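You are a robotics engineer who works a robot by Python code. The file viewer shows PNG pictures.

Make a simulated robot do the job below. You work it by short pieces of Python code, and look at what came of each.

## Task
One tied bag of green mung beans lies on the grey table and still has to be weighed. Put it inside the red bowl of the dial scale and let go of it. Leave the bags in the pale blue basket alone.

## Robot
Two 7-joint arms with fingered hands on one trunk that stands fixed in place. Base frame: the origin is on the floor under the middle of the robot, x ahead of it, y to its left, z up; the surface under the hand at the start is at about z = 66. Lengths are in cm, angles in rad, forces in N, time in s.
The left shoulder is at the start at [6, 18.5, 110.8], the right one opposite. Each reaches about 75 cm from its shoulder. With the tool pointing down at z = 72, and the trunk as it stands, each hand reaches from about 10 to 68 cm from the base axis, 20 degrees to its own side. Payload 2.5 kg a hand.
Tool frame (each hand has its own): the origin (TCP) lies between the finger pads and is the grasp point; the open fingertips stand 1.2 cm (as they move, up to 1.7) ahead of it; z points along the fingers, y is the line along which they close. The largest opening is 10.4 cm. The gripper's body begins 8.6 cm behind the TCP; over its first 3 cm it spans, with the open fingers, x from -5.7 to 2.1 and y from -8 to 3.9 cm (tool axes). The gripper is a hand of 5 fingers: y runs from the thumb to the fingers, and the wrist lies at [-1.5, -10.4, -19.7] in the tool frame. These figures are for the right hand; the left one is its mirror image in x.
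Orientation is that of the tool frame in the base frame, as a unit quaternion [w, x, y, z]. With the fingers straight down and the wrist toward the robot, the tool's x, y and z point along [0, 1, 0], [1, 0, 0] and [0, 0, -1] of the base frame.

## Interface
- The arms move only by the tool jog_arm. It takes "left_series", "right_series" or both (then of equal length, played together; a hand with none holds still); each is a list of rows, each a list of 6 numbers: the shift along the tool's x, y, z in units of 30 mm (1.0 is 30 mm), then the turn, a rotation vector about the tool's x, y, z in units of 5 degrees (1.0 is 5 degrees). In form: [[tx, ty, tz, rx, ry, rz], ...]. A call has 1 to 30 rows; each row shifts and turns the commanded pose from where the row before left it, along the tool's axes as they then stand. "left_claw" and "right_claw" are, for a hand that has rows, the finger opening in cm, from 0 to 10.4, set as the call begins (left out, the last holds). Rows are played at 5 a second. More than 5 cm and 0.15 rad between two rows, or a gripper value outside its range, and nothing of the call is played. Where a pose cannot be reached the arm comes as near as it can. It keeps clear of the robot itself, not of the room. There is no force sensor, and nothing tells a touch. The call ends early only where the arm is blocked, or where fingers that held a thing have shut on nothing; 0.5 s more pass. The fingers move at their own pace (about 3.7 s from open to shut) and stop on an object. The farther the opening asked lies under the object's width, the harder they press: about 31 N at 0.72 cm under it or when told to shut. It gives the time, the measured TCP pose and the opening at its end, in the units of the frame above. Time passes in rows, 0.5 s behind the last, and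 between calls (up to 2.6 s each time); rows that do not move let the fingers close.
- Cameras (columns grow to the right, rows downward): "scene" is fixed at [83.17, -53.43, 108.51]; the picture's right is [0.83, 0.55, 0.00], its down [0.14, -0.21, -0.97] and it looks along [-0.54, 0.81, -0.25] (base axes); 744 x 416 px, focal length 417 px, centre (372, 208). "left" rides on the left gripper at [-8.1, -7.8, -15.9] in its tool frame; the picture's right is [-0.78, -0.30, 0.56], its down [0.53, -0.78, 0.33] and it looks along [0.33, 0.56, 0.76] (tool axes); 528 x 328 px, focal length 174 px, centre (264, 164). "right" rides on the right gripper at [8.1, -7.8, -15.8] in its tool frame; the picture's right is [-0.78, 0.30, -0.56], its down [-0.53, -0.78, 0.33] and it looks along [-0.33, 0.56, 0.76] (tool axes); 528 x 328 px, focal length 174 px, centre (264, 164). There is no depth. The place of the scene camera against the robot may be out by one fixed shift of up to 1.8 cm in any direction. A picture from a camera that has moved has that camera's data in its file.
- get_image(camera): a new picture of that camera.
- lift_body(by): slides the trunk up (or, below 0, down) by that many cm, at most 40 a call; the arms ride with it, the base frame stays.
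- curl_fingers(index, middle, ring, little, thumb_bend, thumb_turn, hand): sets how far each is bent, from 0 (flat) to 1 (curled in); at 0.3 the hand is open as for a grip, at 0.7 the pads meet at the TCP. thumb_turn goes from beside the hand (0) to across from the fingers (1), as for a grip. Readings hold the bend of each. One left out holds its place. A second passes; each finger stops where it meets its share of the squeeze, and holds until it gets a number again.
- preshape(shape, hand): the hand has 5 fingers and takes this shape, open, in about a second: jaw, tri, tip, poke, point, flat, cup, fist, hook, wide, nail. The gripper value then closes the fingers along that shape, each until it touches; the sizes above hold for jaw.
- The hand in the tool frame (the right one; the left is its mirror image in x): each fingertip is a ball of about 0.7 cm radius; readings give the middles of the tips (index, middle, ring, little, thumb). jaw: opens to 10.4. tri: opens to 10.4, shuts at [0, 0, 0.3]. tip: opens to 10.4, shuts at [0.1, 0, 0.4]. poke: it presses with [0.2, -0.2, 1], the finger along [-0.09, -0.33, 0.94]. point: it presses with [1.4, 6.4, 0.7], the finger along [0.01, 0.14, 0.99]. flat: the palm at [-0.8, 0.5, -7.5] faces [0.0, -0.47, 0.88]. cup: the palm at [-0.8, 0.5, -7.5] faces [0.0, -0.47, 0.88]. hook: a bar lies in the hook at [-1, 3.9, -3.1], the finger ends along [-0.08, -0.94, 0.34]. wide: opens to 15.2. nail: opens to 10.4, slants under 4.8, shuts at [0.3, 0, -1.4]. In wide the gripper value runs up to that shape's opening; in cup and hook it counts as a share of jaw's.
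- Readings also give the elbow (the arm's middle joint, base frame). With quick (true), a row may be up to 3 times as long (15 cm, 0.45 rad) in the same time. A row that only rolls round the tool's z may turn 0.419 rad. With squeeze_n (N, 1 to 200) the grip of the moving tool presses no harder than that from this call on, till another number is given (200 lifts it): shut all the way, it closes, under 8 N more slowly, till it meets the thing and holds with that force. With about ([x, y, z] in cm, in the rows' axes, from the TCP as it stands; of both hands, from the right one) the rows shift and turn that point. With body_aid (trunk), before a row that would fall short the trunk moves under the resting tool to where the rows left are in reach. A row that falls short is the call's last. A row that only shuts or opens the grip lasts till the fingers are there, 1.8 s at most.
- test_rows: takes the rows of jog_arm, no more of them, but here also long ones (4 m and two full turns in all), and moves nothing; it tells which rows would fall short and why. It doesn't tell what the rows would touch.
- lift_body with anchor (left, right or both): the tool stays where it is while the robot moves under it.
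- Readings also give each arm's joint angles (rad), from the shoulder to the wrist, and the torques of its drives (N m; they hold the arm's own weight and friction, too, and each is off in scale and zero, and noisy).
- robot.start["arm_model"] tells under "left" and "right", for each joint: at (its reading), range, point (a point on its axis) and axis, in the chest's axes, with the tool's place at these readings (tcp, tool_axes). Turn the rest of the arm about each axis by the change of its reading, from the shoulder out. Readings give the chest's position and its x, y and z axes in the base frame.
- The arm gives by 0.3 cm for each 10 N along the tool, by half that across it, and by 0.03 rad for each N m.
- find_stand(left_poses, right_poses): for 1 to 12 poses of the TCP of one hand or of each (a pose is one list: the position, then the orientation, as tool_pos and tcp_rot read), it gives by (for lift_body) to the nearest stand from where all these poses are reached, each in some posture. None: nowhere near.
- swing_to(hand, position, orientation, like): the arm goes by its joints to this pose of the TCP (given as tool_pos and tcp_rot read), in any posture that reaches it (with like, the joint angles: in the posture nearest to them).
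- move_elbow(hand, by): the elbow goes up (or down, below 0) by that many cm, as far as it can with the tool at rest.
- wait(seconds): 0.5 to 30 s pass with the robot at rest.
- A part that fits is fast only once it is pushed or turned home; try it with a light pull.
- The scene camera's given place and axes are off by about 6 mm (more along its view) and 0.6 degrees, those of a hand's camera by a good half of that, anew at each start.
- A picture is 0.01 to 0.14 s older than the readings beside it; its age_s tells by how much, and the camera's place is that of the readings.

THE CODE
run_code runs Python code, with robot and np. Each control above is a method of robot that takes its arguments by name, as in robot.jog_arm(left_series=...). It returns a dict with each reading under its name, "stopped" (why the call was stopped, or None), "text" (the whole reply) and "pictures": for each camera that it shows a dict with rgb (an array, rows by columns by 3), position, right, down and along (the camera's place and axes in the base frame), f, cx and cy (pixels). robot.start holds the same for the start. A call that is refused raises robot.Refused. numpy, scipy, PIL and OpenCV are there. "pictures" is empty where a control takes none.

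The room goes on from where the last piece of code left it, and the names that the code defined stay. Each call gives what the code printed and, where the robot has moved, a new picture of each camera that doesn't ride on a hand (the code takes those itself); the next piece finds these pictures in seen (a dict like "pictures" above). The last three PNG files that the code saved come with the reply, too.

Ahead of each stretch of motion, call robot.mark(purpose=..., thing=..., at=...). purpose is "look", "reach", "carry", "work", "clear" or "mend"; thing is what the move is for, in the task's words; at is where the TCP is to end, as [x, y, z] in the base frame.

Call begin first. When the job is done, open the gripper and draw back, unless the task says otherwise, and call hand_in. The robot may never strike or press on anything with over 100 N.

Request:
begin()

```text
The code runs in /workdir/runs/start0.
time_s: 0.0
left_tool_pos: [30.93, 38.07, 114.33]
left_tcp_rot: [-0.001, 0.707, 0.707, -0.001]
left_opening: 10.35
left_shape: jaw
left_bend: [0.3, 0.3, 0.3, 0.3, 0.3, 0.97]
left_fingertips: [[-0.54, 5.77, 0.22], [1.14, 5.87, 0.32], [2.79, 5.97, 0.02], [4.33, 5.7, -1.96], [-0.02, -5.92, 0.26]]
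left_joint angles: [-0.12, 1.592, 1.141, 1.874, 1.702, -1.923, 0.342]
left_joint torques: [3.66, 6.67, 4.57, -0.44, -0.15, 0.57, 0.02]
left_elbow: [7.04, 45.5, 113.23]
right_tool_pos: [49.87, 0.46, 114.14]
right_tcp_rot: [-0.001, 0.706, 0.708, -0.001]
right_opening: 10.4
right_shape: jaw
right_bend: [0.3, 0.3, 0.3, 0.3, 0.3, 0.97]
right_fingertips: [[0.48, 5.76, 0.31], [-1.06, 5.96, 0.51], [-2.85, 5.92, 0.01], [-4.27, 5.72, -1.94], [0.01, -5.84, 0.24]]
right_joint angles: [1.986, 0.209, -1.271, 1.325, -1.855, 1.751, -2.086]
right_joint torques: [9.02, 0.03, 4.96, 0.3, -0.46, -0.63, -0.14]
right_elbow: [30.31, -22.21, 122.05]
trunk travel left (down, up): [-66.3, 18.7]
chest position: [0.26, 0.13, 110.82]
chest axes: [[1.0, 0.0004, -0.0031], [-0.0004, 1.0, -0.002], [0.0031, 0.002, 1.0]]
at 0 s; pictures: scene
```

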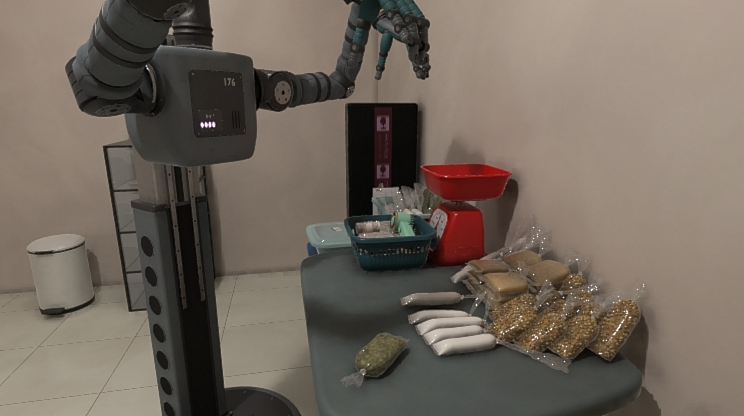

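```python
from PIL import Image
import json
print(robot.start.keys())
print(robot.start['arm_model'])
P={}
for c in ['scene','left','right']:
    r=robot.get_image(camera=c)
    p=r['pictures'][c];P[c]=p
    print(c,{k:v for k,v in p.items() if k!='rgb'})
    im=Image.fromarray(p['rgb']); im.resize((im.width*2,im.height*2),Image.LANCZOS).save(c+'.png')
```

```text
dict_keys(['stopped', 'text', 'time_s', 'left_tool_pos', 'left_tcp_rot', 'left_opening', 'left_shape', 'left_bend', 'left_fingertips', 'left_joint angles', 'left_joint torques', 'left_elbow', 'right_tool_pos', 'right_tcp_rot', 'right_opening', 'right_shape', 'right_bend', 'right_fingertips', 'right_joint angles', 'right_joint torques', 'right_elbow', 'trunk travel left (down, up)', 'chest position', 'chest axes', 'pictures', 'arm_model'])
{'left': {'at': [-0.11956, 1.59157, 1.14162, 1.87379, 1.70135, -1.92283, 0.34191], 'range': [[-1.15192, 2.96706], [-0.40143, 2.56563], [-2.56563, 2.56563], [0.03491, 2.51327], [-2.86234, 2.86234], [-2.00713, 2.00713], [-3.00197, 3.00197]], 'point': [[5.66, 12.26, 0.04], [5.66, 18.28, 0.05], [5.68, 26.38, 0.23], [6.76, 45.23, 2.37], [11.11, 44.53, 9.52], [19.69, 39.02, 23.55], [23.02, 39.04, 19.17]], 'axis': [[0.0, -1.0, -0.002], [0.9932, 0.0002, -0.1163], [-0.0024, -0.9997, -0.0226], [0.8548, 0.0097, -0.5189], [-0.4946, 0.3179, -0.8089], [-0.267, -0.9413, -0.2066], [-0.6058, -0.0028, 0.7956]], 'slides': [False, False, False, False, False, False, False], 'tcp': [30.23, 37.59, 3.87], 'tool_axes': [[0.0002, 1.0, 0.0037], [1.0, -0.0003, 0.005], [0.005, 0.0037, -1.0]]}, 'right': {'at': [1.98671, 0.20892, -1.2699, 1.32488, -1.85546, 1.75126, -2.08637], 'range': [[-1.15192, 2.96706], [-0.40143, 2.56563], [-2.56563, 2.56563], [0.03491, 2.51327], [-2.86234, 2.86234], [-2.00713, 2.00713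], [-3.00197, 3.00197]], 'point': [[5.66, -12.7, -0.01], [5.66, -18.72, -0.02], [12.9, -20.41, 3.2], [29.91, -22.48, 11.42], [33.87, -16.36, 15.6], [38.66, -1.54, 23.22], [41.99, -1.52, 18.84]], 'axis': [[0.0, -1.0, -0.002], [0.4068, 0.0018, -0.9135], [0.8936, -0.2083, 0.3975], [-0.4447, -0.2916, 0.8469], [0.2763, 0.8548, 0.4393], [-0.6928, 0.4939, -0.5253], [0.6056, 0.0032, -0.7957]], 'slides': [False, False, False, False, False, False, False], 'tcp': [49.19, 0.04, 3.55], 'tool_axes': [[-0.0011, 1.0, 0.0032], [1.0, 0.0011, 0.0048], [0.0048, 0.0032, -1.0]]}}
scene {'position': array([ 83.17, -53.43, 108.51]), 'right': array([0.8324, 0.5542, 0.    ]), 'down': array([ 0.1385, -0.208 , -0.9683]), 'along': array([-0.5366,  0.806 , -0.2498]), 'f': 416.7, 'cx': 372.0, 'cy': 208.0, 'age_s': 0.106}
left {'position': array([ 23.06,  29.88, 130.24]), 'right': array([-0.2962, -0.7767, -0.5559]), 'down': array([-0.7781,  0.5337, -0.3313]), 'along': array([ 0.554 ,  0.3344, -0.7623]), 'f': 174.3, 'cx': 264.0, 'cy': 164.0, 'age_s': 0.053}
right {'position': array([ 42.03,   8.58, 129.86]), 'right': array([ 0.2967, -0.775 ,  0.5579]), 'down': array([-0.7761, -0.5361, -0.332 ]), 'along': array([ 0.5564, -0.3345, -0.7605]), 'f': 174.3, 'cx': 264.0, 'cy': 164.0, 'age_s': 0.05}
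at 0 s; pictures: scene.png, left.png, right.png
```

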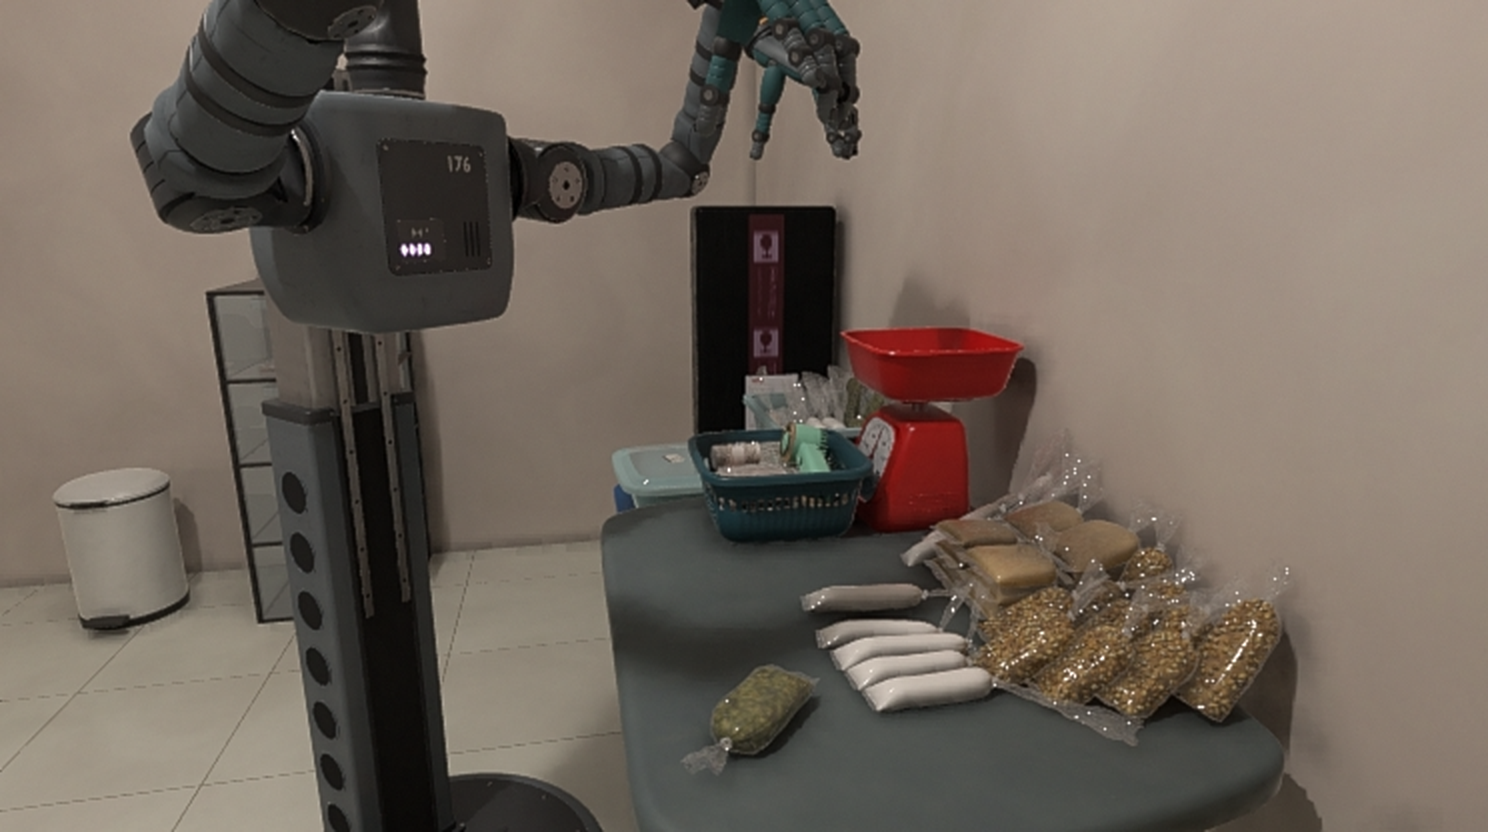

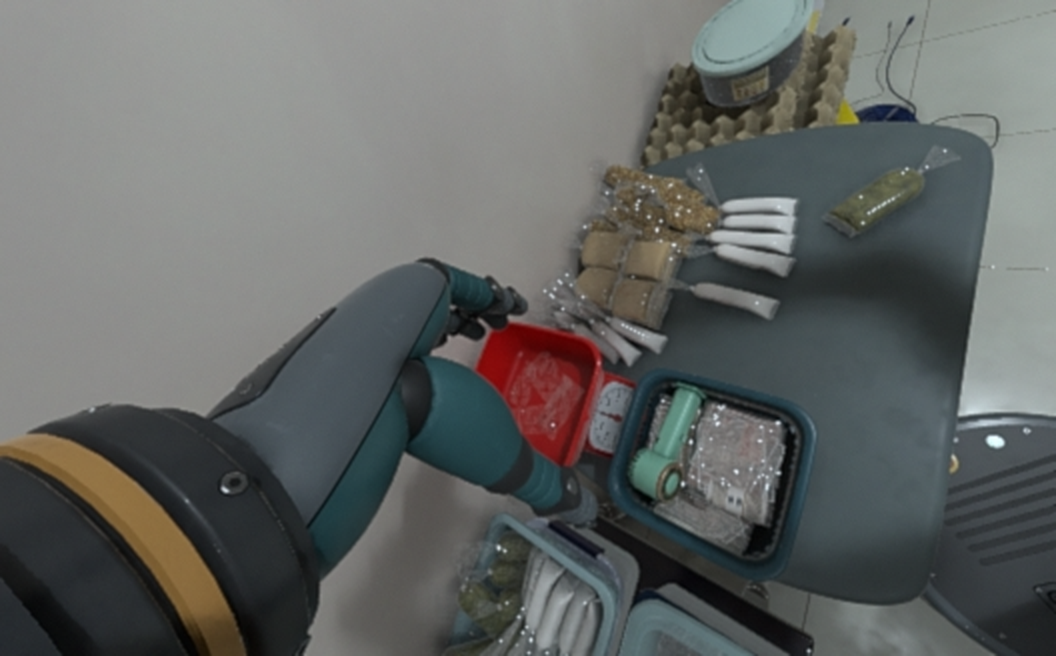

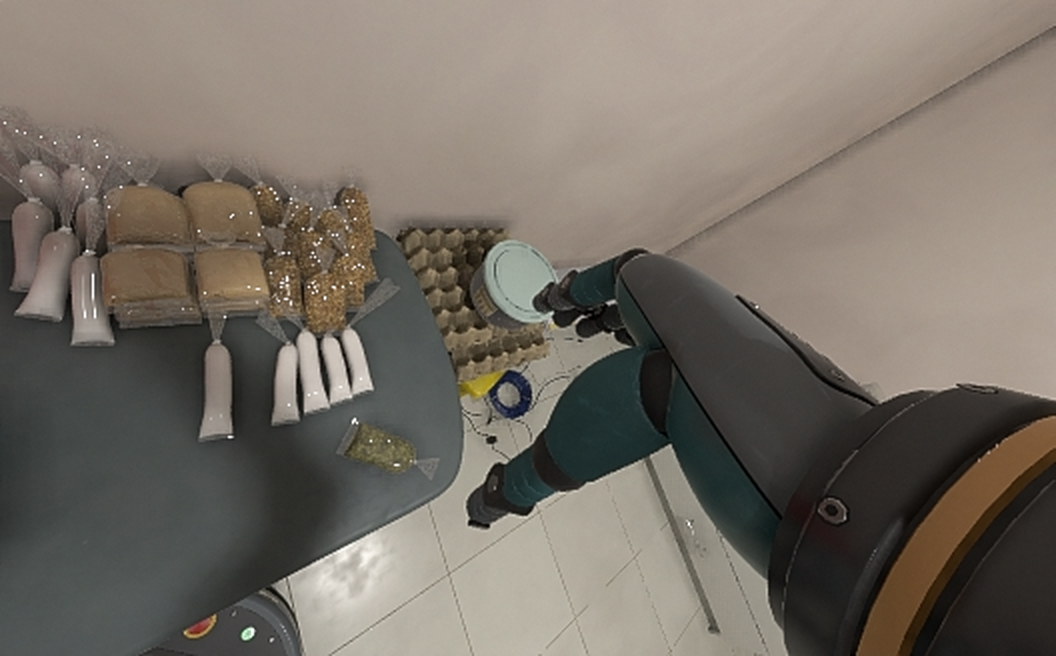

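```python
from PIL import ImageDraw
def crop(p,box,s,name=None):
    im=Image.fromarray(p['rgb']).crop(box); im=im.resize((im.width*s,im.height*s),Image.BICUBIC)
    d=ImageDraw.Draw(im)
    for x in range((box[0]+9)//10*10,box[2],10):
        d.line([( (x-box[0])*s,0),((x-box[0])*s,6)],fill='yellow'); d.text(((x-box[0])*s+2,6),str(x),fill='yellow')
    for y in range((box[1]+9)//10*10,box[3],10):
        d.line([(0,(y-box[1])*s),(6,(y-box[1])*s)],fill='yellow'); d.text((8,(y-box[1])*s-4),str(y),fill='yellow')
    if name: im.save(name)
    return im
crop(P['scene'],(330,315,430,395),10,'a.png')
crop(P['left'],(400,60,490,130),10,'b.png')
crop(P['right'],(155,195,235,255),12,'c.png')
```

```text
at 0 s; pictures: a.png, b.png, c.png
```

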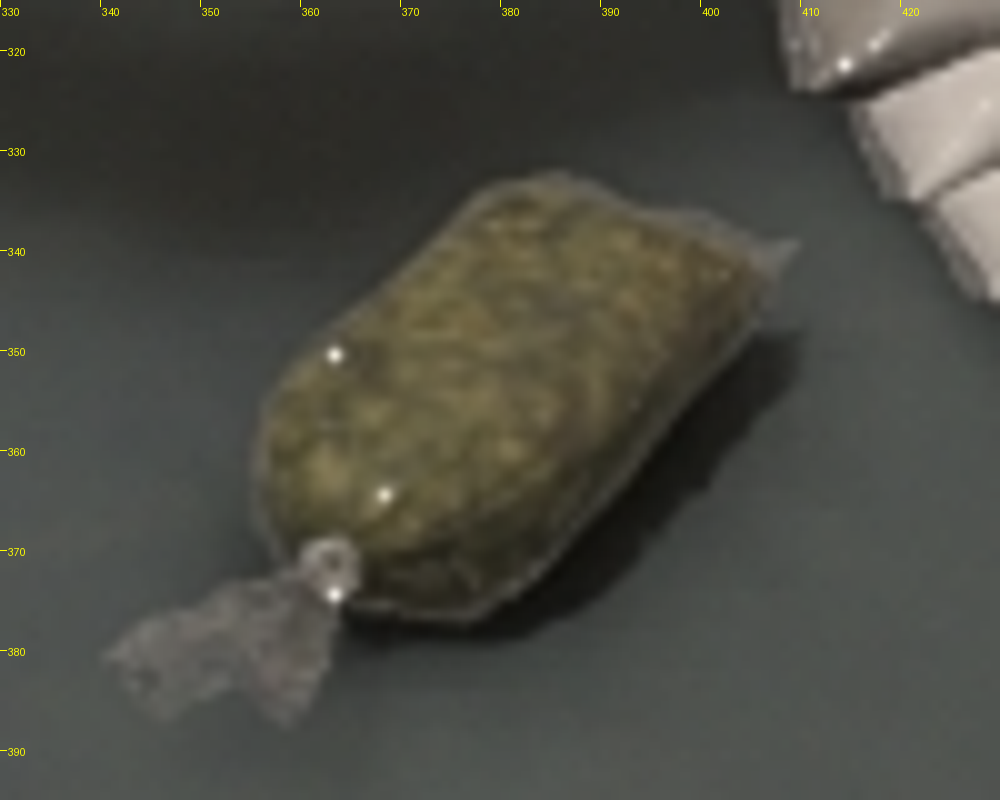

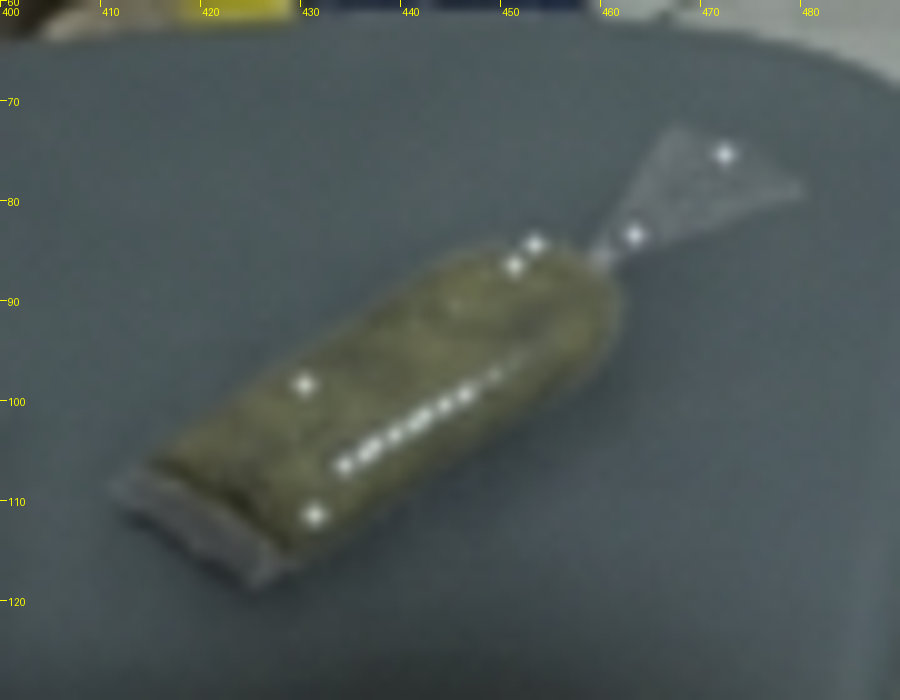

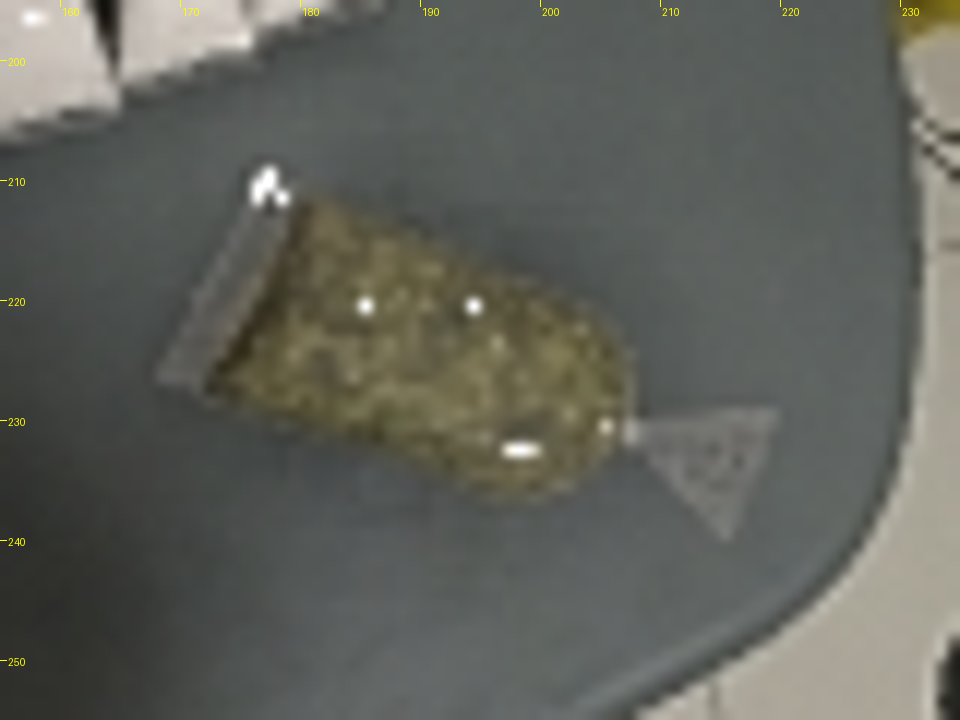

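```python
def ray(p,u,v):
    d=np.array(p['along'])+(u-p['cx'])/p['f']*np.array(p['right'])+(v-p['cy'])/p['f']*np.array(p['down'])
    return np.array(p['position']),d/np.linalg.norm(d)
def tri(*obs):
    A=np.zeros((3,3));b=np.zeros(3);rs=[]
    for p,u,v in obs:
        o,d=ray(p,u,v);M=np.eye(3)-np.outer(d,d);A+=M;b+=M@o;rs.append((o,M))
    x=np.linalg.solve(A,b)
    return x.round(2),[round(float(np.linalg.norm(M@(x-o))),2) for o,M in rs]
def onz(p,u,v,z):
    o,d=ray(p,u,v);return (o+d*(z-o[2])/d[2]).round(2)
def proj(p,x):
    d=np.array(x)-p['position'];z=d@p['along']
    return np.array([p['cx']+p['f']*(d@p['right'])/z,p['cy']+p['f']*(d@p['down'])/z])
S,L,R_=P['scene'],P['left'],P['right']
print('knot',tri((S,363,371.5),(L,460,86),(R_,207.5,231)), tri((L,460,86),(R_,207.5,231)))
print('seam far',tri((S,410,339),(L,410.5,109),(R_,177,209)),tri((L,410.5,109),(R_,177,209)))
print('seam near',tri((L,425,119),(R_,168,226.5)))
print('center',tri((S,380,353),(L,438,100),(R_,191,224)))
for z in (66,68):
  print([onz(R_,*q,z) for q in [(207.5,231),(177,209),(168,226.5),(194,216),(188,232.5),(220,229),(215.5,240)]])
crop(S,(400,145,530,275),8,'a.png')
crop(L,(225,145,335,250),9,'b.png')
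```

```text
knot (array([51.35, -8.32, 68.69]), [0.15, 0.39, 0.33]) (array([50.92, -7.8 , 69.95]), [0.24, 0.24])
seam far (array([53.21,  3.56, 68.72]), [0.12, 0.29, 0.37]) (array([52.97,  3.79, 69.58]), [0.27, 0.27])
seam near (array([47.75,  3.4 , 69.48]), [0.16, 0.16])
center (array([51.05, -2.59, 68.61]), [0.17, 0.32, 0.43])
[array([51.7 , -8.71, 66.  ]), array([53.84,  3.69, 66.  ]), array([48.2 ,  3.21, 66.  ]), array([54.15, -2.22, 66.  ]), array([48.9 , -3.09, 66.  ]), array([ 54.  , -12.52,  66.  ]), array([ 50.19, -12.65,  66.  ])]
[array([51.4 , -8.16, 68.  ]), array([53.47,  3.85, 68.  ]), array([48.01,  3.37, 68.  ]), array([53.77, -1.88, 68.  ]), array([48.68, -2.72, 68.  ]), array([ 53.62, -11.86,  68.  ]), array([ 49.93, -11.99,  68.  ])]
at 0 s; pictures: a.png, b.png
```

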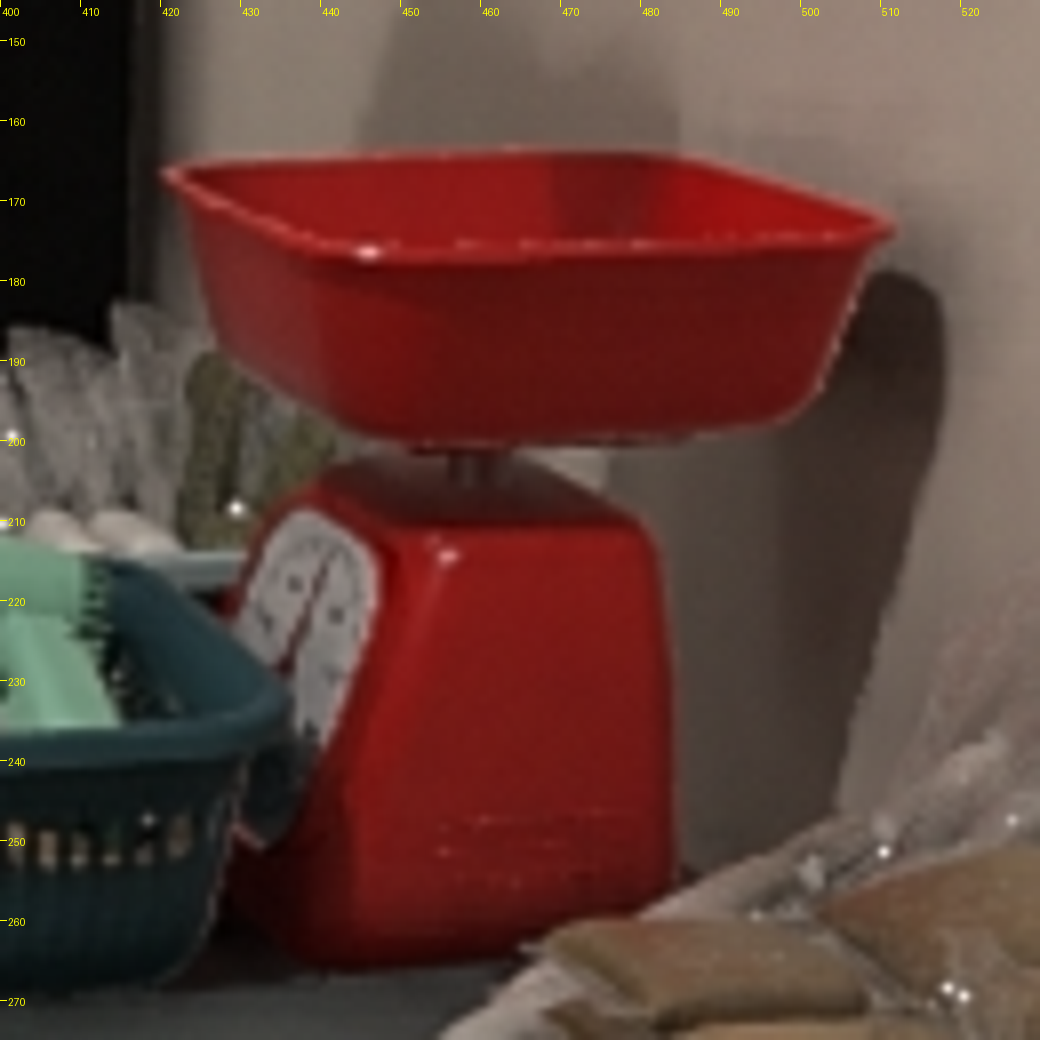

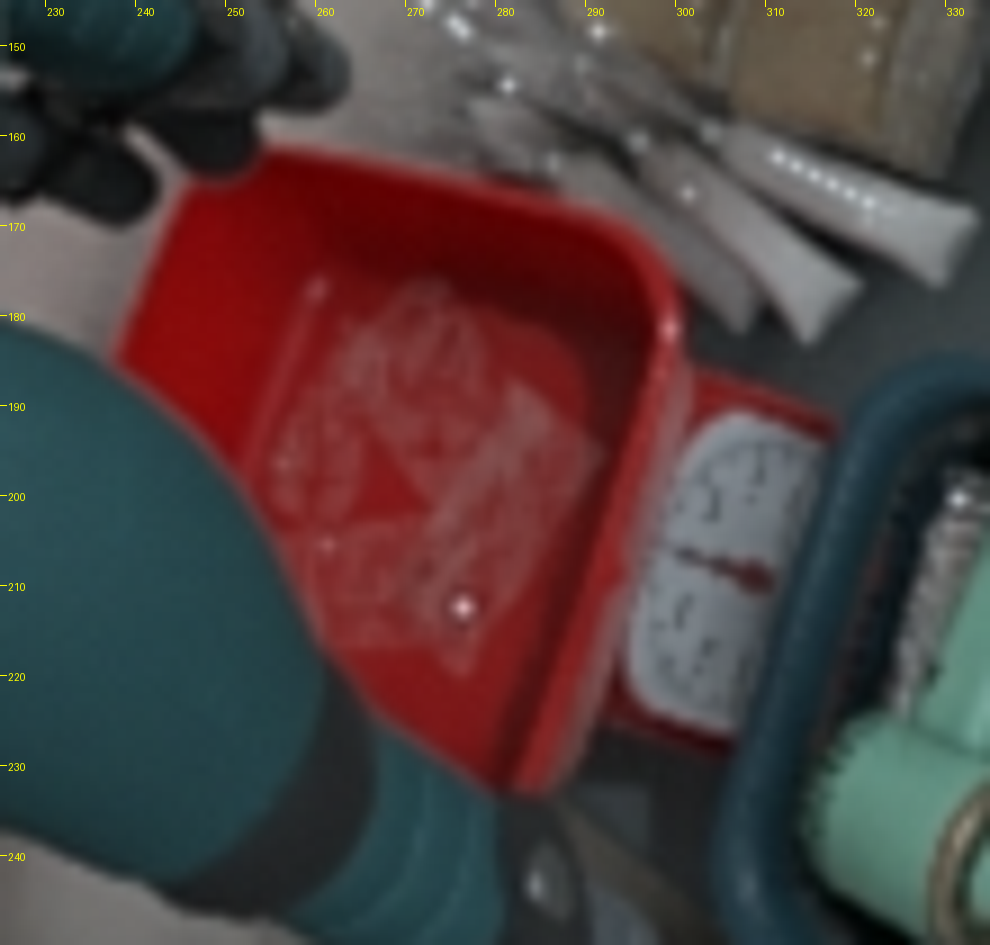

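```python
print('dial hub',tri((S,435.5,228),(L,309,209)))
print('needle tip',tri((S,441,214),(L,300,206.5)))
print('corner',tri((S,446,176.5),(L,298,175)))
for z in (89,90,91,92,93):
    print(z)
    print(' L',[onz(L,*q,z)[:2].tolist() for q in [(254,161),(275,164.5),(291,168.5),(298,174),(301,184),(296,207),(287,231),(245,166),(237.5,185)]])
    print(' S',[onz(S,*q,z)[:2].tolist() for q in [(420.5,166.5),(430,172),(440,176.5),(452,177.5),(480,176),(505,175),(512,173),(500,168.5),(486,164.5),(465,163.5),(430,165)]])
print('base',onz(S,440,266,66),onz(S,484,260,66))
```

```text
dial hub (array([38.27, 44.84, 75.49]), [0.08, 0.08])
needle tip (array([39.14, 46.03, 79.23]), [0.07, 0.07])
corner (array([42.87, 39.48, 90.69]), [0.02, 0.02])
89
 L [[56.32, 50.92], [50.6, 44.7], [46.55, 40.85], [43.99, 39.78], [41.11, 40.24], [36.47, 43.98], [32.3, 48.6], [56.81, 54.73], [52.09, 59.58]]
 S [[25.48, 59.94], [32.36, 52.38], [37.74, 47.34], [40.98, 47.72], [46.31, 53.95], [51.4, 59.2], [52.07, 63.5], [46.87, 69.54], [40.75, 75.05], [34.44, 73.43], [26.54, 64.32]]
90
 L [[55.51, 50.41], [49.93, 44.34], [45.98, 40.58], [43.48, 39.54], [40.67, 39.99], [36.15, 43.64], [32.08, 48.14], [55.99, 54.13], [51.39, 58.86]]
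 S [[28.43, 54.13], [34.96, 46.96], [40.07, 42.18], [43.14, 42.53], [48.2, 48.45], [53.03, 53.42], [53.66, 57.5], [48.73, 63.24], [42.93, 68.46], [36.94, 66.93], [29.44, 58.29]]
91
 L [[54.7, 49.9], [49.26, 43.98], [45.41, 40.31], [42.98, 39.3], [40.23, 39.74], [35.82, 43.3], [31.85, 47.69], [55.17, 53.53], [50.69, 58.14]]
 S [[31.39, 48.32], [37.57, 41.54], [42.4, 37.01], [45.3, 37.35], [50.08, 42.94], [54.66, 47.65], [55.26, 51.51], [50.59, 56.94], [45.1, 61.88], [39.44, 60.43], [32.35, 52.25]]
92
 L [[53.9, 49.39], [48.59, 43.62], [44.84, 40.05], [42.47, 39.06], [39.79, 39.49], [35.5, 42.95], [31.63, 47.24], [54.35, 52.93], [49.98, 57.42]]
 S [[34.35, 42.51], [40.17, 36.11], [44.73, 31.85], [47.47, 32.16], [51.97, 37.44], [56.29, 41.88], [56.85, 45.52], [52.45, 50.63], [47.28, 55.29], [41.94, 53.92], [35.25, 46.22]]
93
 L [[53.09, 48.88], [47.93, 43.26], [44.27, 39.78], [41.96, 38.82], [39.36, 39.24], [35.17, 42.61], [31.41, 46.78], [53.54, 52.32], [49.28, 56.7]]
 S [[37.31, 36.7], [42.78, 30.69], [47.05, 26.68], [49.63, 26.98], [53.86, 31.94], [57.91, 36.11], [58.44, 39.52], [54.31, 44.33], [49.45, 48.71], [44.43, 47.42], [38.15, 40.18]]
base [41.   42.46 66.  ] [49.27 53.12 66.  ]
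at 0 s; pictures: none, as the robot has not moved
```

```python
from scipy.spatial.transform import Rotation as Rot, Slerp
from scipy.interpolate import CubicSpline
print('white ends',[onz(R_,*q,67.5) for q in [(136,212),(149,210),(153,207),(164,203),(176,199),(187,195),(100,220),(116,218)]])
print('table corner edge', [onz(R_,*q,66) for q in [(231,215),(225,243),(205,256),(145,287)]])
print('white end tri',tri((S,401,301),(L,388,155),(R_,108,219.5)))
def q2R(q): return Rot.from_quat([q[1],q[2],q[3],q[0]])
def R2q(R): q=R.as_quat(); return [q[3],q[0],q[1],q[2]]
R0=Rot.from_matrix(np.array([[0,1,0],[1,0,0],[0,0,-1]]).T)
def yawR(d): return Rot.from_euler('z',d,degrees=True)*R0
def rows_from(p0,Ra,poses):
    rows=[];p=np.array(p0,float);Rc=Ra
    for pp,Rn in poses:
        t=Rc.inv().apply(np.array(pp)-p)/3.0
        rv=np.degrees((Rc.inv()*Rn).as_rotvec())/5
        rows.append([float(v) for v in (*t,*rv)]);p=np.array(pp,float);Rc=Rn
    return rows
def ease(n):
    t=np.arange(1,n+1)/n
    return 0.35*t+0.65*(3*t**2-2*t**3)
def path(pts,Ra,Rb,n):
    pts=np.array(pts,float)
    s=np.r_[0,np.cumsum(np.linalg.norm(np.diff(pts,axis=0),axis=1))]
    cs=CubicSpline(s/s[-1],pts,bc_type='natural')
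    sl=Slerp([0,1],Rot.concatenate([Ra,Rb]))
    return [(cs(u),sl(min(u,1))) for u in ease(n)]
def bez(pts,Ra,Rb,n):
    from math import comb
    pts=np.array(pts,float);k=len(pts)-1
    t=np.linspace(0,1,400)
    c=sum(comb(k,i)*((1-t)**(k-i)*t**i)[:,None]*pts[i] for i in range(k+1))
    s=np.r_[0,np.cumsum(np.linalg.norm(np.diff(c,axis=0),axis=1))];s/=s[-1]
    sl=Slerp([0,1],Rot.concatenate([Ra,Rb]))
    return [(np.array([np.interp(u,s,c[:,j]) for j in range(3)]),sl(min(u,1))) for u in ease(n)]
st=robot.start
p0=np.array(st['left_tool_pos']);Ra=q2R(st['left_tcp_rot'])
Rg=yawR(3)
poses=bez([p0,[42,16,90],[50.8,-2.5,86],[51,-3.2,77]],Ra,Rg,18)
rows=rows_from(p0,Ra,poses)
print(np.round([p for p,_ in poses],1)); print(np.round(np.linalg.norm(np.array(rows)[:,:3],axis=1)*3,1))
for yaw in (3,25,45):
    ex=[([51,-3.2,67.8],Rg),([50,2,79],Rg),([46,20,93],yawR(yaw*.4)),([44,35,99],yawR(yaw*.7)),([43,52,97],yawR(yaw)),([43,52,86.5],yawR(yaw)),([42,51,102],yawR(yaw))]
    print(yaw,robot.test_rows(left_series=rows_from(p0,Ra,poses+ex))['text'])
```

```text
white ends [array([48.2 , 12.88, 67.5 ]), array([50.02, 10.39, 67.5 ]), array([51.19,  9.97, 67.5 ]), array([53.51,  8.05, 67.5 ]), array([56.13,  5.72, 67.5 ]), array([58.84,  3.46, 67.5 ]), array([43.28, 18.55, 67.5 ]), array([45.02, 15.92, 67.5 ])]
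table corner edge [array([ 60.14, -14.27,  66.  ]), array([ 50.55, -16.33,  66.  ]), array([ 44.66, -11.59,  66.  ]), array([3.303e+01, 5.000e-02, 6.600e+01])]
white end tri (array([43.98, 16.72, 67.77]), [0.21, 0.3, 0.42])
[[ 31.4  37.1 113.3]
 [ 32.1  35.7 111.8]
 [ 33.   33.9 109.9]
 [ 34.1  31.8 107.8]
 [ 35.3  29.3 105.5]
 [ 36.6  26.6 103. ]
 [ 38.1  23.6 100.5]
 [ 39.6  20.5  98. ]
 [ 41.2  17.3  95.5]
 [ 42.8  14.   93.1]
 [ 44.4  10.7  90.8]
 [ 46.    7.5  88.6]
 [ 47.4   4.5  86.5]
 [ 48.7   1.8  84.4]
 [ 49.7  -0.4  82.4]
 [ 50.5  -2.   80.4]
 [ 50.9  -2.9  78.5]
 [ 51.   -3.2  77. ]]
[1.5 2.2 2.7 3.2 3.6 3.9 4.2 4.3 4.4 4.4 4.3 4.2 3.9 3.6 3.2 2.7 2.1 1.5]
3 left hand would fall short: row 12, 13, 14, 15, 16, 17, 18, 19, 20, 21 (row 12: joint 1, 2 at its end (1 is at the shoulder); short by 1.2 cm and 0.0 rad; another posture of the arm reaches the last pose; with body_aid the robot looks for a place from which the rows are in reach)
left fingertips at the last pose, as now bent (base frame): [[47.7, 50.6, 101.9], [47.7, 52.3, 101.8], [47.7, 54.0, 102.2], [47.3, 55.5, 104.1], [36.0, 50.6, 101.9]]
25 left hand would fall short: row 12, 13, 14, 15, 16, 17, 18, 19, 20, 21 (row 12: joint 1, 2 at its end (1 is at the shoulder); short by 1.2 cm and 0.0 rad; another posture of the arm reaches the last pose; with body_aid the robot looks for a place from which the rows are in reach)
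left fingertips at the last pose, as now bent (base frame): [[47.4, 52.8, 101.9], [46.8, 54.4, 101.8], [46.2, 55.9, 102.2], [45.2, 57.2, 104.1], [36.6, 48.4, 101.9]]
45 left hand would fall short: row 12, 13, 14, 15, 16, 17, 18, 19, 20, 21 (row 12: joint 1, 2 at its end (1 is at the shoulder); short by 1.2 cm and 0.0 rad; another posture of the arm reaches the last pose; with body_aid the robot looks for a place from which the rows are in reach)
left fingertips at the last pose, as now bent (base frame): [[46.4, 54.5, 101.9], [45.3, 55.8, 101.8], [44.2, 57.1, 102.2], [42.9, 57.9, 104.1], [37.7, 46.7, 101.9]]
at 0 s; pictures: scene
```

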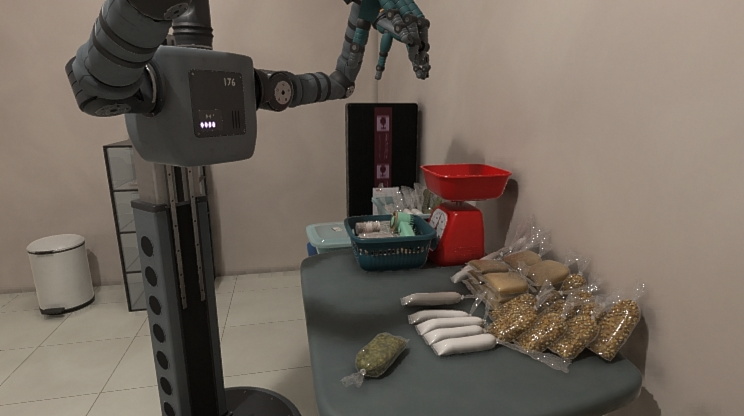

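```python
from scipy.optimize import least_squares
AM=st['arm_model']
Cp=np.array(st['chest position']);CA=np.array(st['chest axes']).T
def fk(q,h='left',dz=0):
    m=AM[h];Rm=np.eye(3);t=np.zeros(3);pts=[]
    for i in range(7):
        a=np.array(m['axis'][i]);a=a/np.linalg.norm(a);p=np.array(m['point'][i])
        pts.append(Rm@p+t)
        Ri=Rot.from_rotvec(a*(q[i]-m['at'][i])).as_matrix()
        t=Rm@(p-Ri@p)+t;Rm=Rm@Ri
    tcp=Rm@np.array(m['tcp'])+t;Rt=Rm@np.array(m['tool_axes']).T
    c=Cp+[0,0,dz]
    return CA@tcp+c,Rot.from_matrix(CA@Rt),np.array([CA@p+c for p in pts])
rng=np.array(AM['left']['range'])
def ik(p,R,q0,w=0.02,dz=0):
    def f(q):
        a,b,_=fk(q,dz=dz);return np.r_[a-p,20*(b*R.inv()).as_rotvec(),w*(q-q0)]
    r=least_squares(f,np.clip(q0,rng[:,0]+.03,rng[:,1]-.03),bounds=(rng[:,0]+.02,rng[:,1]-.02))
    return r.x,np.linalg.norm(r.fun[:6])
q0=np.array(st['left_joint angles'])
print(fk(q0)[0],fk(q0)[2].round(1))
print(fk(st['right_joint angles'],'right')[2].round(1))
rs=np.random.RandomState(0)
for name,p,R in [('grasp',[51,-3.2,67.8],Rg),('place0',[43,52,86.5],yawR(3)),('place45',[43,52,86.5],yawR(45))]:
    print(name)
    for k in range(12):
        s=q0 if k==0 else rs.uniform(rng[:,0],rng[:,1])
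        q,e=ik(np.array(p),R,s)
        if e<0.2 or k==0: print(k,q.round(2),round(e,2),fk(q)[2][3].round(1))
print(robot.find_stand(left_poses=[[51,-3.2,67.8]+R2q(Rg),[43,52,86.5]+R2q(yawR(25)),[43,52,98]+R2q(yawR(25))])['text'])
```

```text
[ 30.48296802  37.72354538 114.49857698] [[  5.9  12.4 110.8]
 [  5.9  18.4 110.8]
 [  5.9  26.5 111. ]
 [  7.   45.4 113.1]
 [ 11.4  44.7 120.2]
 [ 20.   39.2 134.2]
 [ 23.3  39.2 129.8]]
[[  5.9 -12.6 110.8]
 [  5.9 -18.6 110.8]
 [ 13.2 -20.3 114. ]
 [ 30.2 -22.3 122.2]
 [ 34.2 -16.2 126.3]
 [ 39.   -1.3 133.9]
 [ 42.3  -1.3 129.5]]
grasp
0 [ 0.51 -0.14 -0.68  1.13 -0.24 -1.14  0.82] 0.0 [20.2 13.3 88.4]
1 [ 1.06  0.08 -1.71  1.13 -2.68  1.07 -1.63] 0.0 [29.4 18.6 97.3]
2 [ 1.12  0.07 -1.82  1.13  0.53 -1.04  1.58] 0.0 [30.1 18.3 98.7]
5 [ 1.15  0.06 -1.86  1.13 -2.58  1.02 -1.53] 0.0 [30.3 18.2 99.1]
6 [ 0.49 -0.17 -0.62  1.13 -0.29 -1.13  0.77] 0.0 [19.7 12.6 88.2]
7 [ 0.38 -0.38 -0.27  1.13 -0.54 -1.03  0.52] 0.0 [17.   7.9 88.5]
8 [ 0.91  0.08 -1.45  1.13 -2.84  1.13 -1.79] 0.0 [27.4 18.7 94.4]
9 [ 0.39 -0.36 -0.3   1.13 -0.52 -1.04  0.54] 0.0 [17.2  8.3 88.4]
10 [ 0.91  0.08 -1.45  1.13 -2.84  1.13 -1.79] 0.0 [27.4 18.7 94.4]
place0
0 [ 0.17  1.14  0.25  1.33  1.22 -1.22 -0.29] 0.0 [  9.6  43.1 100.4]
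1 [-0.58  2.12 -0.34  1.33  0.06  0.39  2.07] 0.0 [ 14.8  41.8 121. ]
2 [ 0.43  1.53 -0.57  1.33  1.71 -0.8  -0.24] 0.0 [  8.3  45.4 109.7]
5 [1.06 0.32 1.22 1.33 2.84 1.73 1.9 ] 0.0 [28.1 28.8 99.2]
6 [1.74 0.32 1.92 1.33 1.98 1.27 1.39] 0.0 [ 30.7  28.8 114.4]
7 [ 0.74  1.54 -0.89  1.33  1.73 -0.79 -0.24] 0.0 [  8.4  45.4 110. ]
8 [ 0.37  0.85  0.5   1.33  0.84 -1.5  -0.47] 0.0 [13.8 39.2 95.4]
9 [-0.49  1.65  0.22  1.33  1.87 -0.7  -0.28] 0.0 [  8.8  45.3 112.1]
place45
0 [ 0.19  1.1   0.13  1.58  0.66 -1.39  0.7 ] 0.0 [10.1 42.6 99.3]
1 [-1.13  1.64  0.94  1.58  1.03 -0.99  1.07] 0.0 [  9.5  45.2 111.2]
2 [ 0.34  0.76  0.38  1.58  0.34 -1.57  0.38] 0.0 [14.  37.5 93.4]
4 [-1.13  1.64  0.94  1.58 -2.11  0.99 -2.07] 0.0 [  9.5  45.2 111.2]
5 [2.17 0.33 2.38 1.58 1.74 0.32 1.73] 0.0 [ 27.5  28.4 123.8]
6 [-0.6   2.29 -0.31  1.58  1.39 -0.33  1.47] 0.0 [ 17.3  39.2 123.9]
7 [ 1.04  1.51 -1.17  1.58 -2.15  1.04 -2.11] 0.0 [  9.2  45.3 109.8]
8 [-0.75  2.55 -0.51  1.58  1.33 -0.03  1.82] 0.0 [ 22.1  34.4 125.5]
9 [ 2.29  0.46  2.51  1.58 -1.46 -0.14 -1.52] 0.0 [ 24.8  31.4 125.1]
10 [ 0.17  1.28 -0.04  1.58  0.81 -1.25  0.85] 0.0 [  9.2  44.3 103.5]
by: -10.0
at 0 s; pictures: scene
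```

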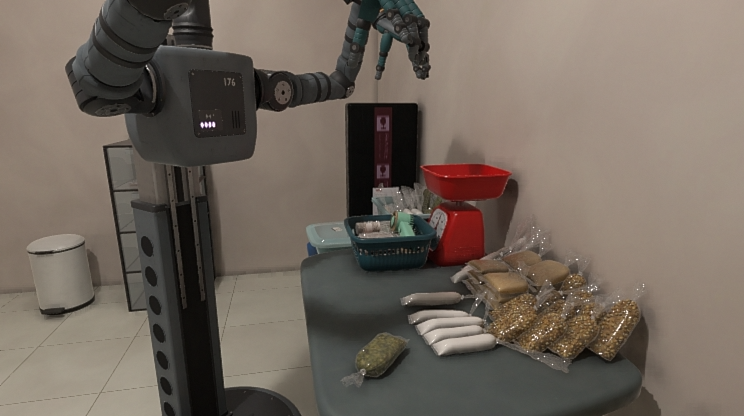

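```python
def fs(*ps): return robot.find_stand(left_poses=[[float(v) for v in list(p)+R2q(R)] for p,R in ps])['text']
for p,R,n in [([51,-3.2,67.8],Rg,'g'),([51,-3.2,77],Rg,'pre'),([51,-3.2,67.8],yawR(-10),'g-10'),([43,52,86.5],yawR(3),'p3'),([43,52,86.5],yawR(25),'p25'),([43,52,98],yawR(25),'up25'),([43,52,98],yawR(3),'up3'),([43,52,86.5],yawR(45),'p45'),([43,52,98],yawR(45),'up45')]:
    print(n,fs((p,R)))
for ctrl in ([31,38,95],[33,30,92],[40,38,100],[45,30,95],[31,20,100]):
    poses=bez([p0,ctrl,[50.8,-2.5,86],[51,-3.2,77]],Ra,Rg,22)+[([51,-3.2,67.8],Rg)]
    print(ctrl,robot.test_rows(left_series=rows_from(p0,Ra,poses))['text'].split('\n')[0])
```

```text
g by: -10.0
pre by: -10.0
g-10 by: -10.0
p3 by: 0.0
p25 by: 0.0
up25 by: 0.0
up3 by: 0.0
p45 by: 0.0
up45 by: 0.0
[31, 38, 95] every row is in reach
[33, 30, 92] every row is in reach
[40, 38, 100] every row is in reach
[45, 30, 95] every row is in reach
[31, 20, 100] left hand would fall short: row 15, 16, 17, 18, 19, 20, 21, 22, 23 (row 15: joint 1, 2 at its end (1 is at the shoulder); short by 3.3 cm and 0.0 rad; another posture of the arm reaches the last pose; with body_aid the robot looks for a place from which the rows are in reach)
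at 0 s; pictures: scene
```

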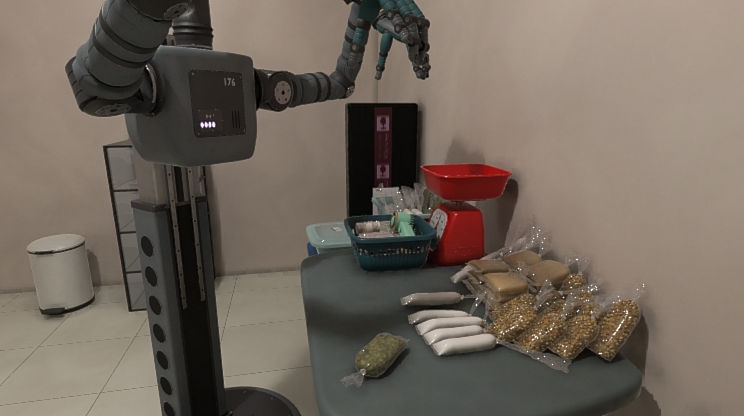

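```python
for ctrl in ([42,30,96],[42,26,96],[45,30,95]):
  poses=bez([p0,ctrl,[50.8,-2.5,88],[51,-3.2,77]],Ra,Rg,18)
  for yaw in (3,25,45):
    ex=[([51,-3.2,67.8],Rg),([50,2,79],Rg),([46,20,93],yawR(yaw*.4)),([44,35,99],yawR(yaw*.7)),([43,52,97],yawR(yaw)),([43,52,86.5],yawR(yaw)),([42,51,102],yawR(yaw))]
    print(ctrl,yaw,robot.test_rows(left_series=rows_from(p0,Ra,poses+ex))['text'].split('\n')[0])
poses=bez([p0,[42,30,96],[50.8,-2.5,88],[51,-3.2,77]],Ra,Rg,18)
rt=np.array(st['right_tool_pos']);RR=q2R(st['right_tcp_rot'])
rpts=np.array([rt+RR.apply(v) for v in st['right_fingertips']+[[8.1,-7.8,-15.8],[-1.5,-10.4,-19.7]]])
q=q0.copy()
for p,R in poses:
    q,e=ik(p,R,q);pts=fk(q)[2]
    lp=np.vstack([pts[4:],p+R.apply([-8.1,-7.8,-15.9]),p])
    print(p.round(1),q.round(2),pts[3].round(0),round(np.linalg.norm(lp[:,None]-rpts[None],axis=2).min(),1))
```

```text
[42, 30, 96] 3 every row is in reach
[42, 30, 96] 25 every row is in reach
[42, 30, 96] 45 every row is in reach
[42, 26, 96] 3 every row is in reach
[42, 26, 96] 25 every row is in reach
[42, 26, 96] 45 every row is in reach
[45, 30, 95] 3 left hand would fall short: row 12, 13, 14, 15, 16, 17, 18, 19, 20, 21 (row 12: joint 1, 2 at its end (1 is at the shoulder); short by 1.0 cm and 0.0 rad; another posture of the arm reaches the last pose; with body_aid the robot looks for a place from which the rows are in reach)
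[45, 30, 95] 25 left hand would fall short: row 12, 13, 14, 15, 16, 17, 18, 19, 20, 21 (row 12: joint 1, 2 at its end (1 is at the shoulder); short by 1.0 cm and 0.0 rad; another posture of the arm reaches the last pose; with body_aid the robot looks for a place from which the rows are in reach)
[45, 30, 95] 45 left hand would fall short: row 12, 13, 14, 15, 16, 17, 18, 19, 20, 21 (row 12: joint 1, 2 at its end (1 is at the shoulder); short by 1.0 cm and 0.0 rad; another posture of the arm reaches the last pose; with body_aid the robot looks for a place from which the rows are in reach)
[ 31.7  37.5 113.1] [-0.15  1.58  1.11  1.9   1.68 -1.87  0.35] [  7.  45. 113.] 27.7
[ 32.7  36.6 111.4] [-0.18  1.56  1.08  1.95  1.66 -1.81  0.39] [  7.  45. 112.] 26.4
[ 34.   35.2 109.4] [-0.22  1.55  1.04  2.02  1.63 -1.73  0.44] [  7.  45. 112.] 24.8
[ 35.4  33.4 107.2] [-0.28  1.56  0.98  2.09  1.59 -1.63  0.51] [  7.  45. 112.] 23.0
[ 37.   31.1 104.8] [-0.34  1.6   0.92  2.15  1.54 -1.51  0.62] [  8.  45. 113.] 21.3
[ 38.6  28.4 102.4] [-0.43  1.69  0.86  2.2   1.48 -1.37  0.75] [  9.  45. 115.] 19.9
[ 40.3  25.4 100. ] [-0.55  1.83  0.83  2.22  1.41 -1.23  0.92] [ 11.  44. 117.] 19.0
[41.9 22.1 97.7] [-0.68  1.99  0.84  2.23  1.32 -1.12  1.11] [ 15.  43. 120.] 16.5
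[43.4 18.6 95.4] [-0.81  2.16  0.86  2.2   1.23 -1.06  1.3 ] [ 19.  40. 121.] 13.1
[44.9 15.  93.1] [-0.93  2.32  0.9   2.14  1.15 -1.03  1.47] [ 22.  37. 121.] 10.4
[46.2 11.5 91. ] [-1.04  2.48  0.93  2.06  1.1  -1.03  1.6 ] [ 26.  34. 121.] 9.2
[47.5  8.1 88.8] [-1.13  2.55  0.96  2.01  1.04 -1.01  1.66] [ 27.  32. 120.] 10.0
[48.5  4.9 86.7] [-1.13  2.55  0.91  2.01  0.97 -0.88  1.72] [ 27.  32. 120.] 12.3
[49.4  2.1 84.6] [-1.13  2.55  0.86  2.    0.91 -0.77  1.78] [ 27.  32. 119.] 15.1
[50.2 -0.3 82.5] [-1.13  2.55  0.82  2.01  0.85 -0.7   1.84] [ 27.  32. 119.] 16.6
[50.7 -2.  80.4] [-1.13  2.55  0.79  2.01  0.8  -0.64  1.89] [ 27.  32. 119.] 17.4
[50.9 -2.9 78.5] [-1.13  2.55  0.75  2.01  0.75 -0.61  1.94] [ 27.  32. 119.] 18.2
[51.  -3.2 77. ] [-1.13  2.55  0.72  2.01  0.71 -0.58  1.97] [ 27.  32. 119.] 18.9
at 0 s; pictures: scene
```

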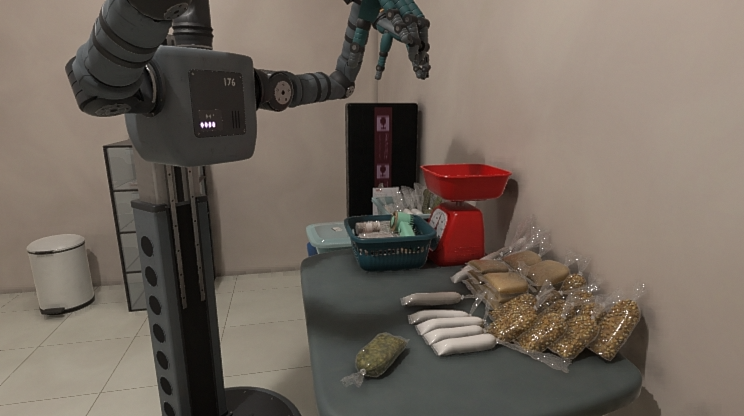

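```python
pre=np.array([51,-3.2,78.])
for seed in ([0.7,0.15,-1.1,1.45,0.1,-1.4,1.1],[1.0,0.2,-1.5,1.45,0.4,-1.3,1.3],[0.5,0.1,-0.6,1.45,-0.2,-1.4,0.8]):
    qp,e=ik(pre,Rg,np.array(seed));print('target',qp.round(2),e)
    for u in np.linspace(0,1,11):
        q=q0+(qp-q0)*u;p,R,pts=fk(q)
        lp=np.vstack([pts[4:],p+R.apply([-8.1,-7.8,-15.9]),p])
        line=p0+(pre-p0)*np.clip((p-p0)@(pre-p0)/np.sum((pre-p0)**2),0,1)
        print(p.round(1),'elb',pts[3].round(0),'z',R.apply([0,0,1]).round(2),'dR',round(np.linalg.norm(lp[:,None]-rpts[None],axis=2).min(),1),'off',round(np.linalg.norm(p-line),1))
```

```text
target [ 0.83  0.07 -1.03  1.43  0.18 -1.48  1.05] 6.3443965662729464e-06
[ 30.5  37.7 114.5] elb [  7.  45. 113.] z [ 0.  0. -1.] dR 28.6 off 0.6
[ 32.7  41.  109.1] elb [  7.  45. 109.] z [-0.03 -0.15 -0.99] dR 29.8 off 6.0
[ 35.   42.4 102.5] elb [  8.  45. 105.] z [-0.06 -0.29 -0.96] dR 31.7 off 11.9
[37.4 41.7 95.6] elb [  9.  43. 101.] z [-0.11 -0.38 -0.92] dR 33.6 off 16.7
[39.9 38.7 88.9] elb [11. 41. 97.] z [-0.16 -0.44 -0.89] dR 35.0 off 19.7
[42.5 33.8 83.2] elb [14. 38. 95.] z [-0.22 -0.45 -0.87] dR 32.9 off 20.7
[44.9 27.5 78.9] elb [17. 35. 93.] z [-0.28 -0.41 -0.87] dR 28.8 off 19.7
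[47.  20.2 76.2] elb [20. 31. 92.] z [-0.3  -0.33 -0.89] dR 24.7 off 16.9
[48.8 12.5 75.2] elb [22. 27. 91.] z [-0.27 -0.23 -0.94] dR 21.6 off 12.5
[50.2  4.7 75.9] elb [25. 23. 92.] z [-0.17 -0.1  -0.98] dR 17.8 off 6.9
[51.  -3.2 78. ] elb [27. 19. 93.] z [ 0. -0. -1.] dR 16.8 off 0.0
target [ 1.09  0.17 -1.41  1.43  0.47 -1.39  1.32] 4.308677860138462e-06
[ 30.5  37.7 114.5] elb [  7.  45. 113.] z [ 0.  0. -1.] dR 28.6 off 0.6
[ 32.8  40.2 109.1] elb [  7.  45. 109.] z [-0.04 -0.18 -0.98] dR 29.4 off 5.4
[ 35.5  40.7 102.9] elb [  8.  45. 105.] z [-0.07 -0.33 -0.94] dR 30.7 off 10.6
[38.4 39.  96.4] elb [ 10.  44. 102.] z [-0.12 -0.44 -0.89] dR 31.8 off 14.5
[41.4 35.1 90.4] elb [13. 42. 99.] z [-0.17 -0.5  -0.85] dR 32.4 off 16.5
[44.2 29.5 85.3] elb [16. 39. 96.] z [-0.23 -0.52 -0.83] dR 29.6 off 16.5
[46.5 22.7 81.5] elb [19. 36. 95.] z [-0.28 -0.48 -0.83] dR 24.9 off 14.8
[48.2 15.5 79.1] elb [22. 33. 95.] z [-0.3  -0.39 -0.87] dR 20.1 off 11.8
[49.3  8.6 77.8] elb [25. 29. 95.] z [-0.27 -0.27 -0.92] dR 18.4 off 8.1
[50.2  2.3 77.4] elb [28. 25. 97.] z [-0.17 -0.13 -0.98] dR 15.9 off 4.1
[51.  -3.2 78. ] elb [30. 21. 99.] z [ 0. -0. -1.] dR 16.8 off 0.0
target [ 0.61 -0.12 -0.68  1.43 -0.14 -1.49  0.74] 6.917147535140769e-06
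[ 30.5  37.7 114.5] elb [  7.  45. 113.] z [ 0.  0. -1.] dR 28.6 off 0.6
[ 32.7  41.8 108.9] elb [  7.  45. 108.] z [-0.01 -0.14 -0.99] dR 30.4 off 6.7
[ 34.7  44.1 102. ] elb [  8.  44. 104.] z [-0.04 -0.25 -0.97] dR 33.1 off 13.4
[36.6 44.1 94.4] elb [ 9. 43. 99.] z [-0.08 -0.33 -0.94] dR 35.7 off 19.1
[38.7 41.7 87. ] elb [10. 40. 95.] z [-0.14 -0.38 -0.91] dR 37.8 off 23.0
[41.  37.1 80.6] elb [13. 37. 92.] z [-0.2  -0.39 -0.9 ] dR 35.8 off 24.7
[43.3 30.7 75.8] elb [15. 33. 90.] z [-0.26 -0.36 -0.89] dR 32.4 off 24.1
[45.6 23.2 73. ] elb [17. 29. 88.] z [-0.29 -0.29 -0.91] dR 28.4 off 21.2
[47.8 14.8 72.3] elb [19. 24. 88.] z [-0.27 -0.19 -0.94] dR 24.8 off 16.1
[49.8  5.9 74. ] elb [21. 19. 88.] z [-0.17 -0.09 -0.98] dR 19.9 off 9.0
[51.  -3.2 78. ] elb [22. 14. 90.] z [ 0. -0. -1.] dR 16.8 off 0.0
at 0 s; pictures: none, as the robot has not moved
```

```python
def ok(poses): return robot.test_rows(left_series=rows_from(p0,Ra,poses))['text'].startswith('every')
for n in (18,):
  for cx in (38,43,48):
    for cy in (24,30,36):
      print(n,cx,cy,[int(ok(bez([p0,[cx,cy,cz],[50.8,-2.5,88],pre],Ra,Rg,n)+[([51,-3.2,67.8],Rg)])) for cz in (90,94,98,102,106)])
```

```text
18 38 24 [1, 1, 1, 0, 0]
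18 38 30 [1, 1, 1, 1, 0]
18 38 36 [1, 1, 1, 1, 0]
18 43 24 [1, 1, 0, 0, 0]
18 43 30 [1, 1, 1, 0, 0]
18 43 36 [1, 1, 1, 0, 0]
18 48 24 [1, 0, 0, 0, 0]
18 48 30 [1, 0, 0, 0, 0]
18 48 36 [1, 1, 0, 0, 0]
at 0 s; pictures: scene
```

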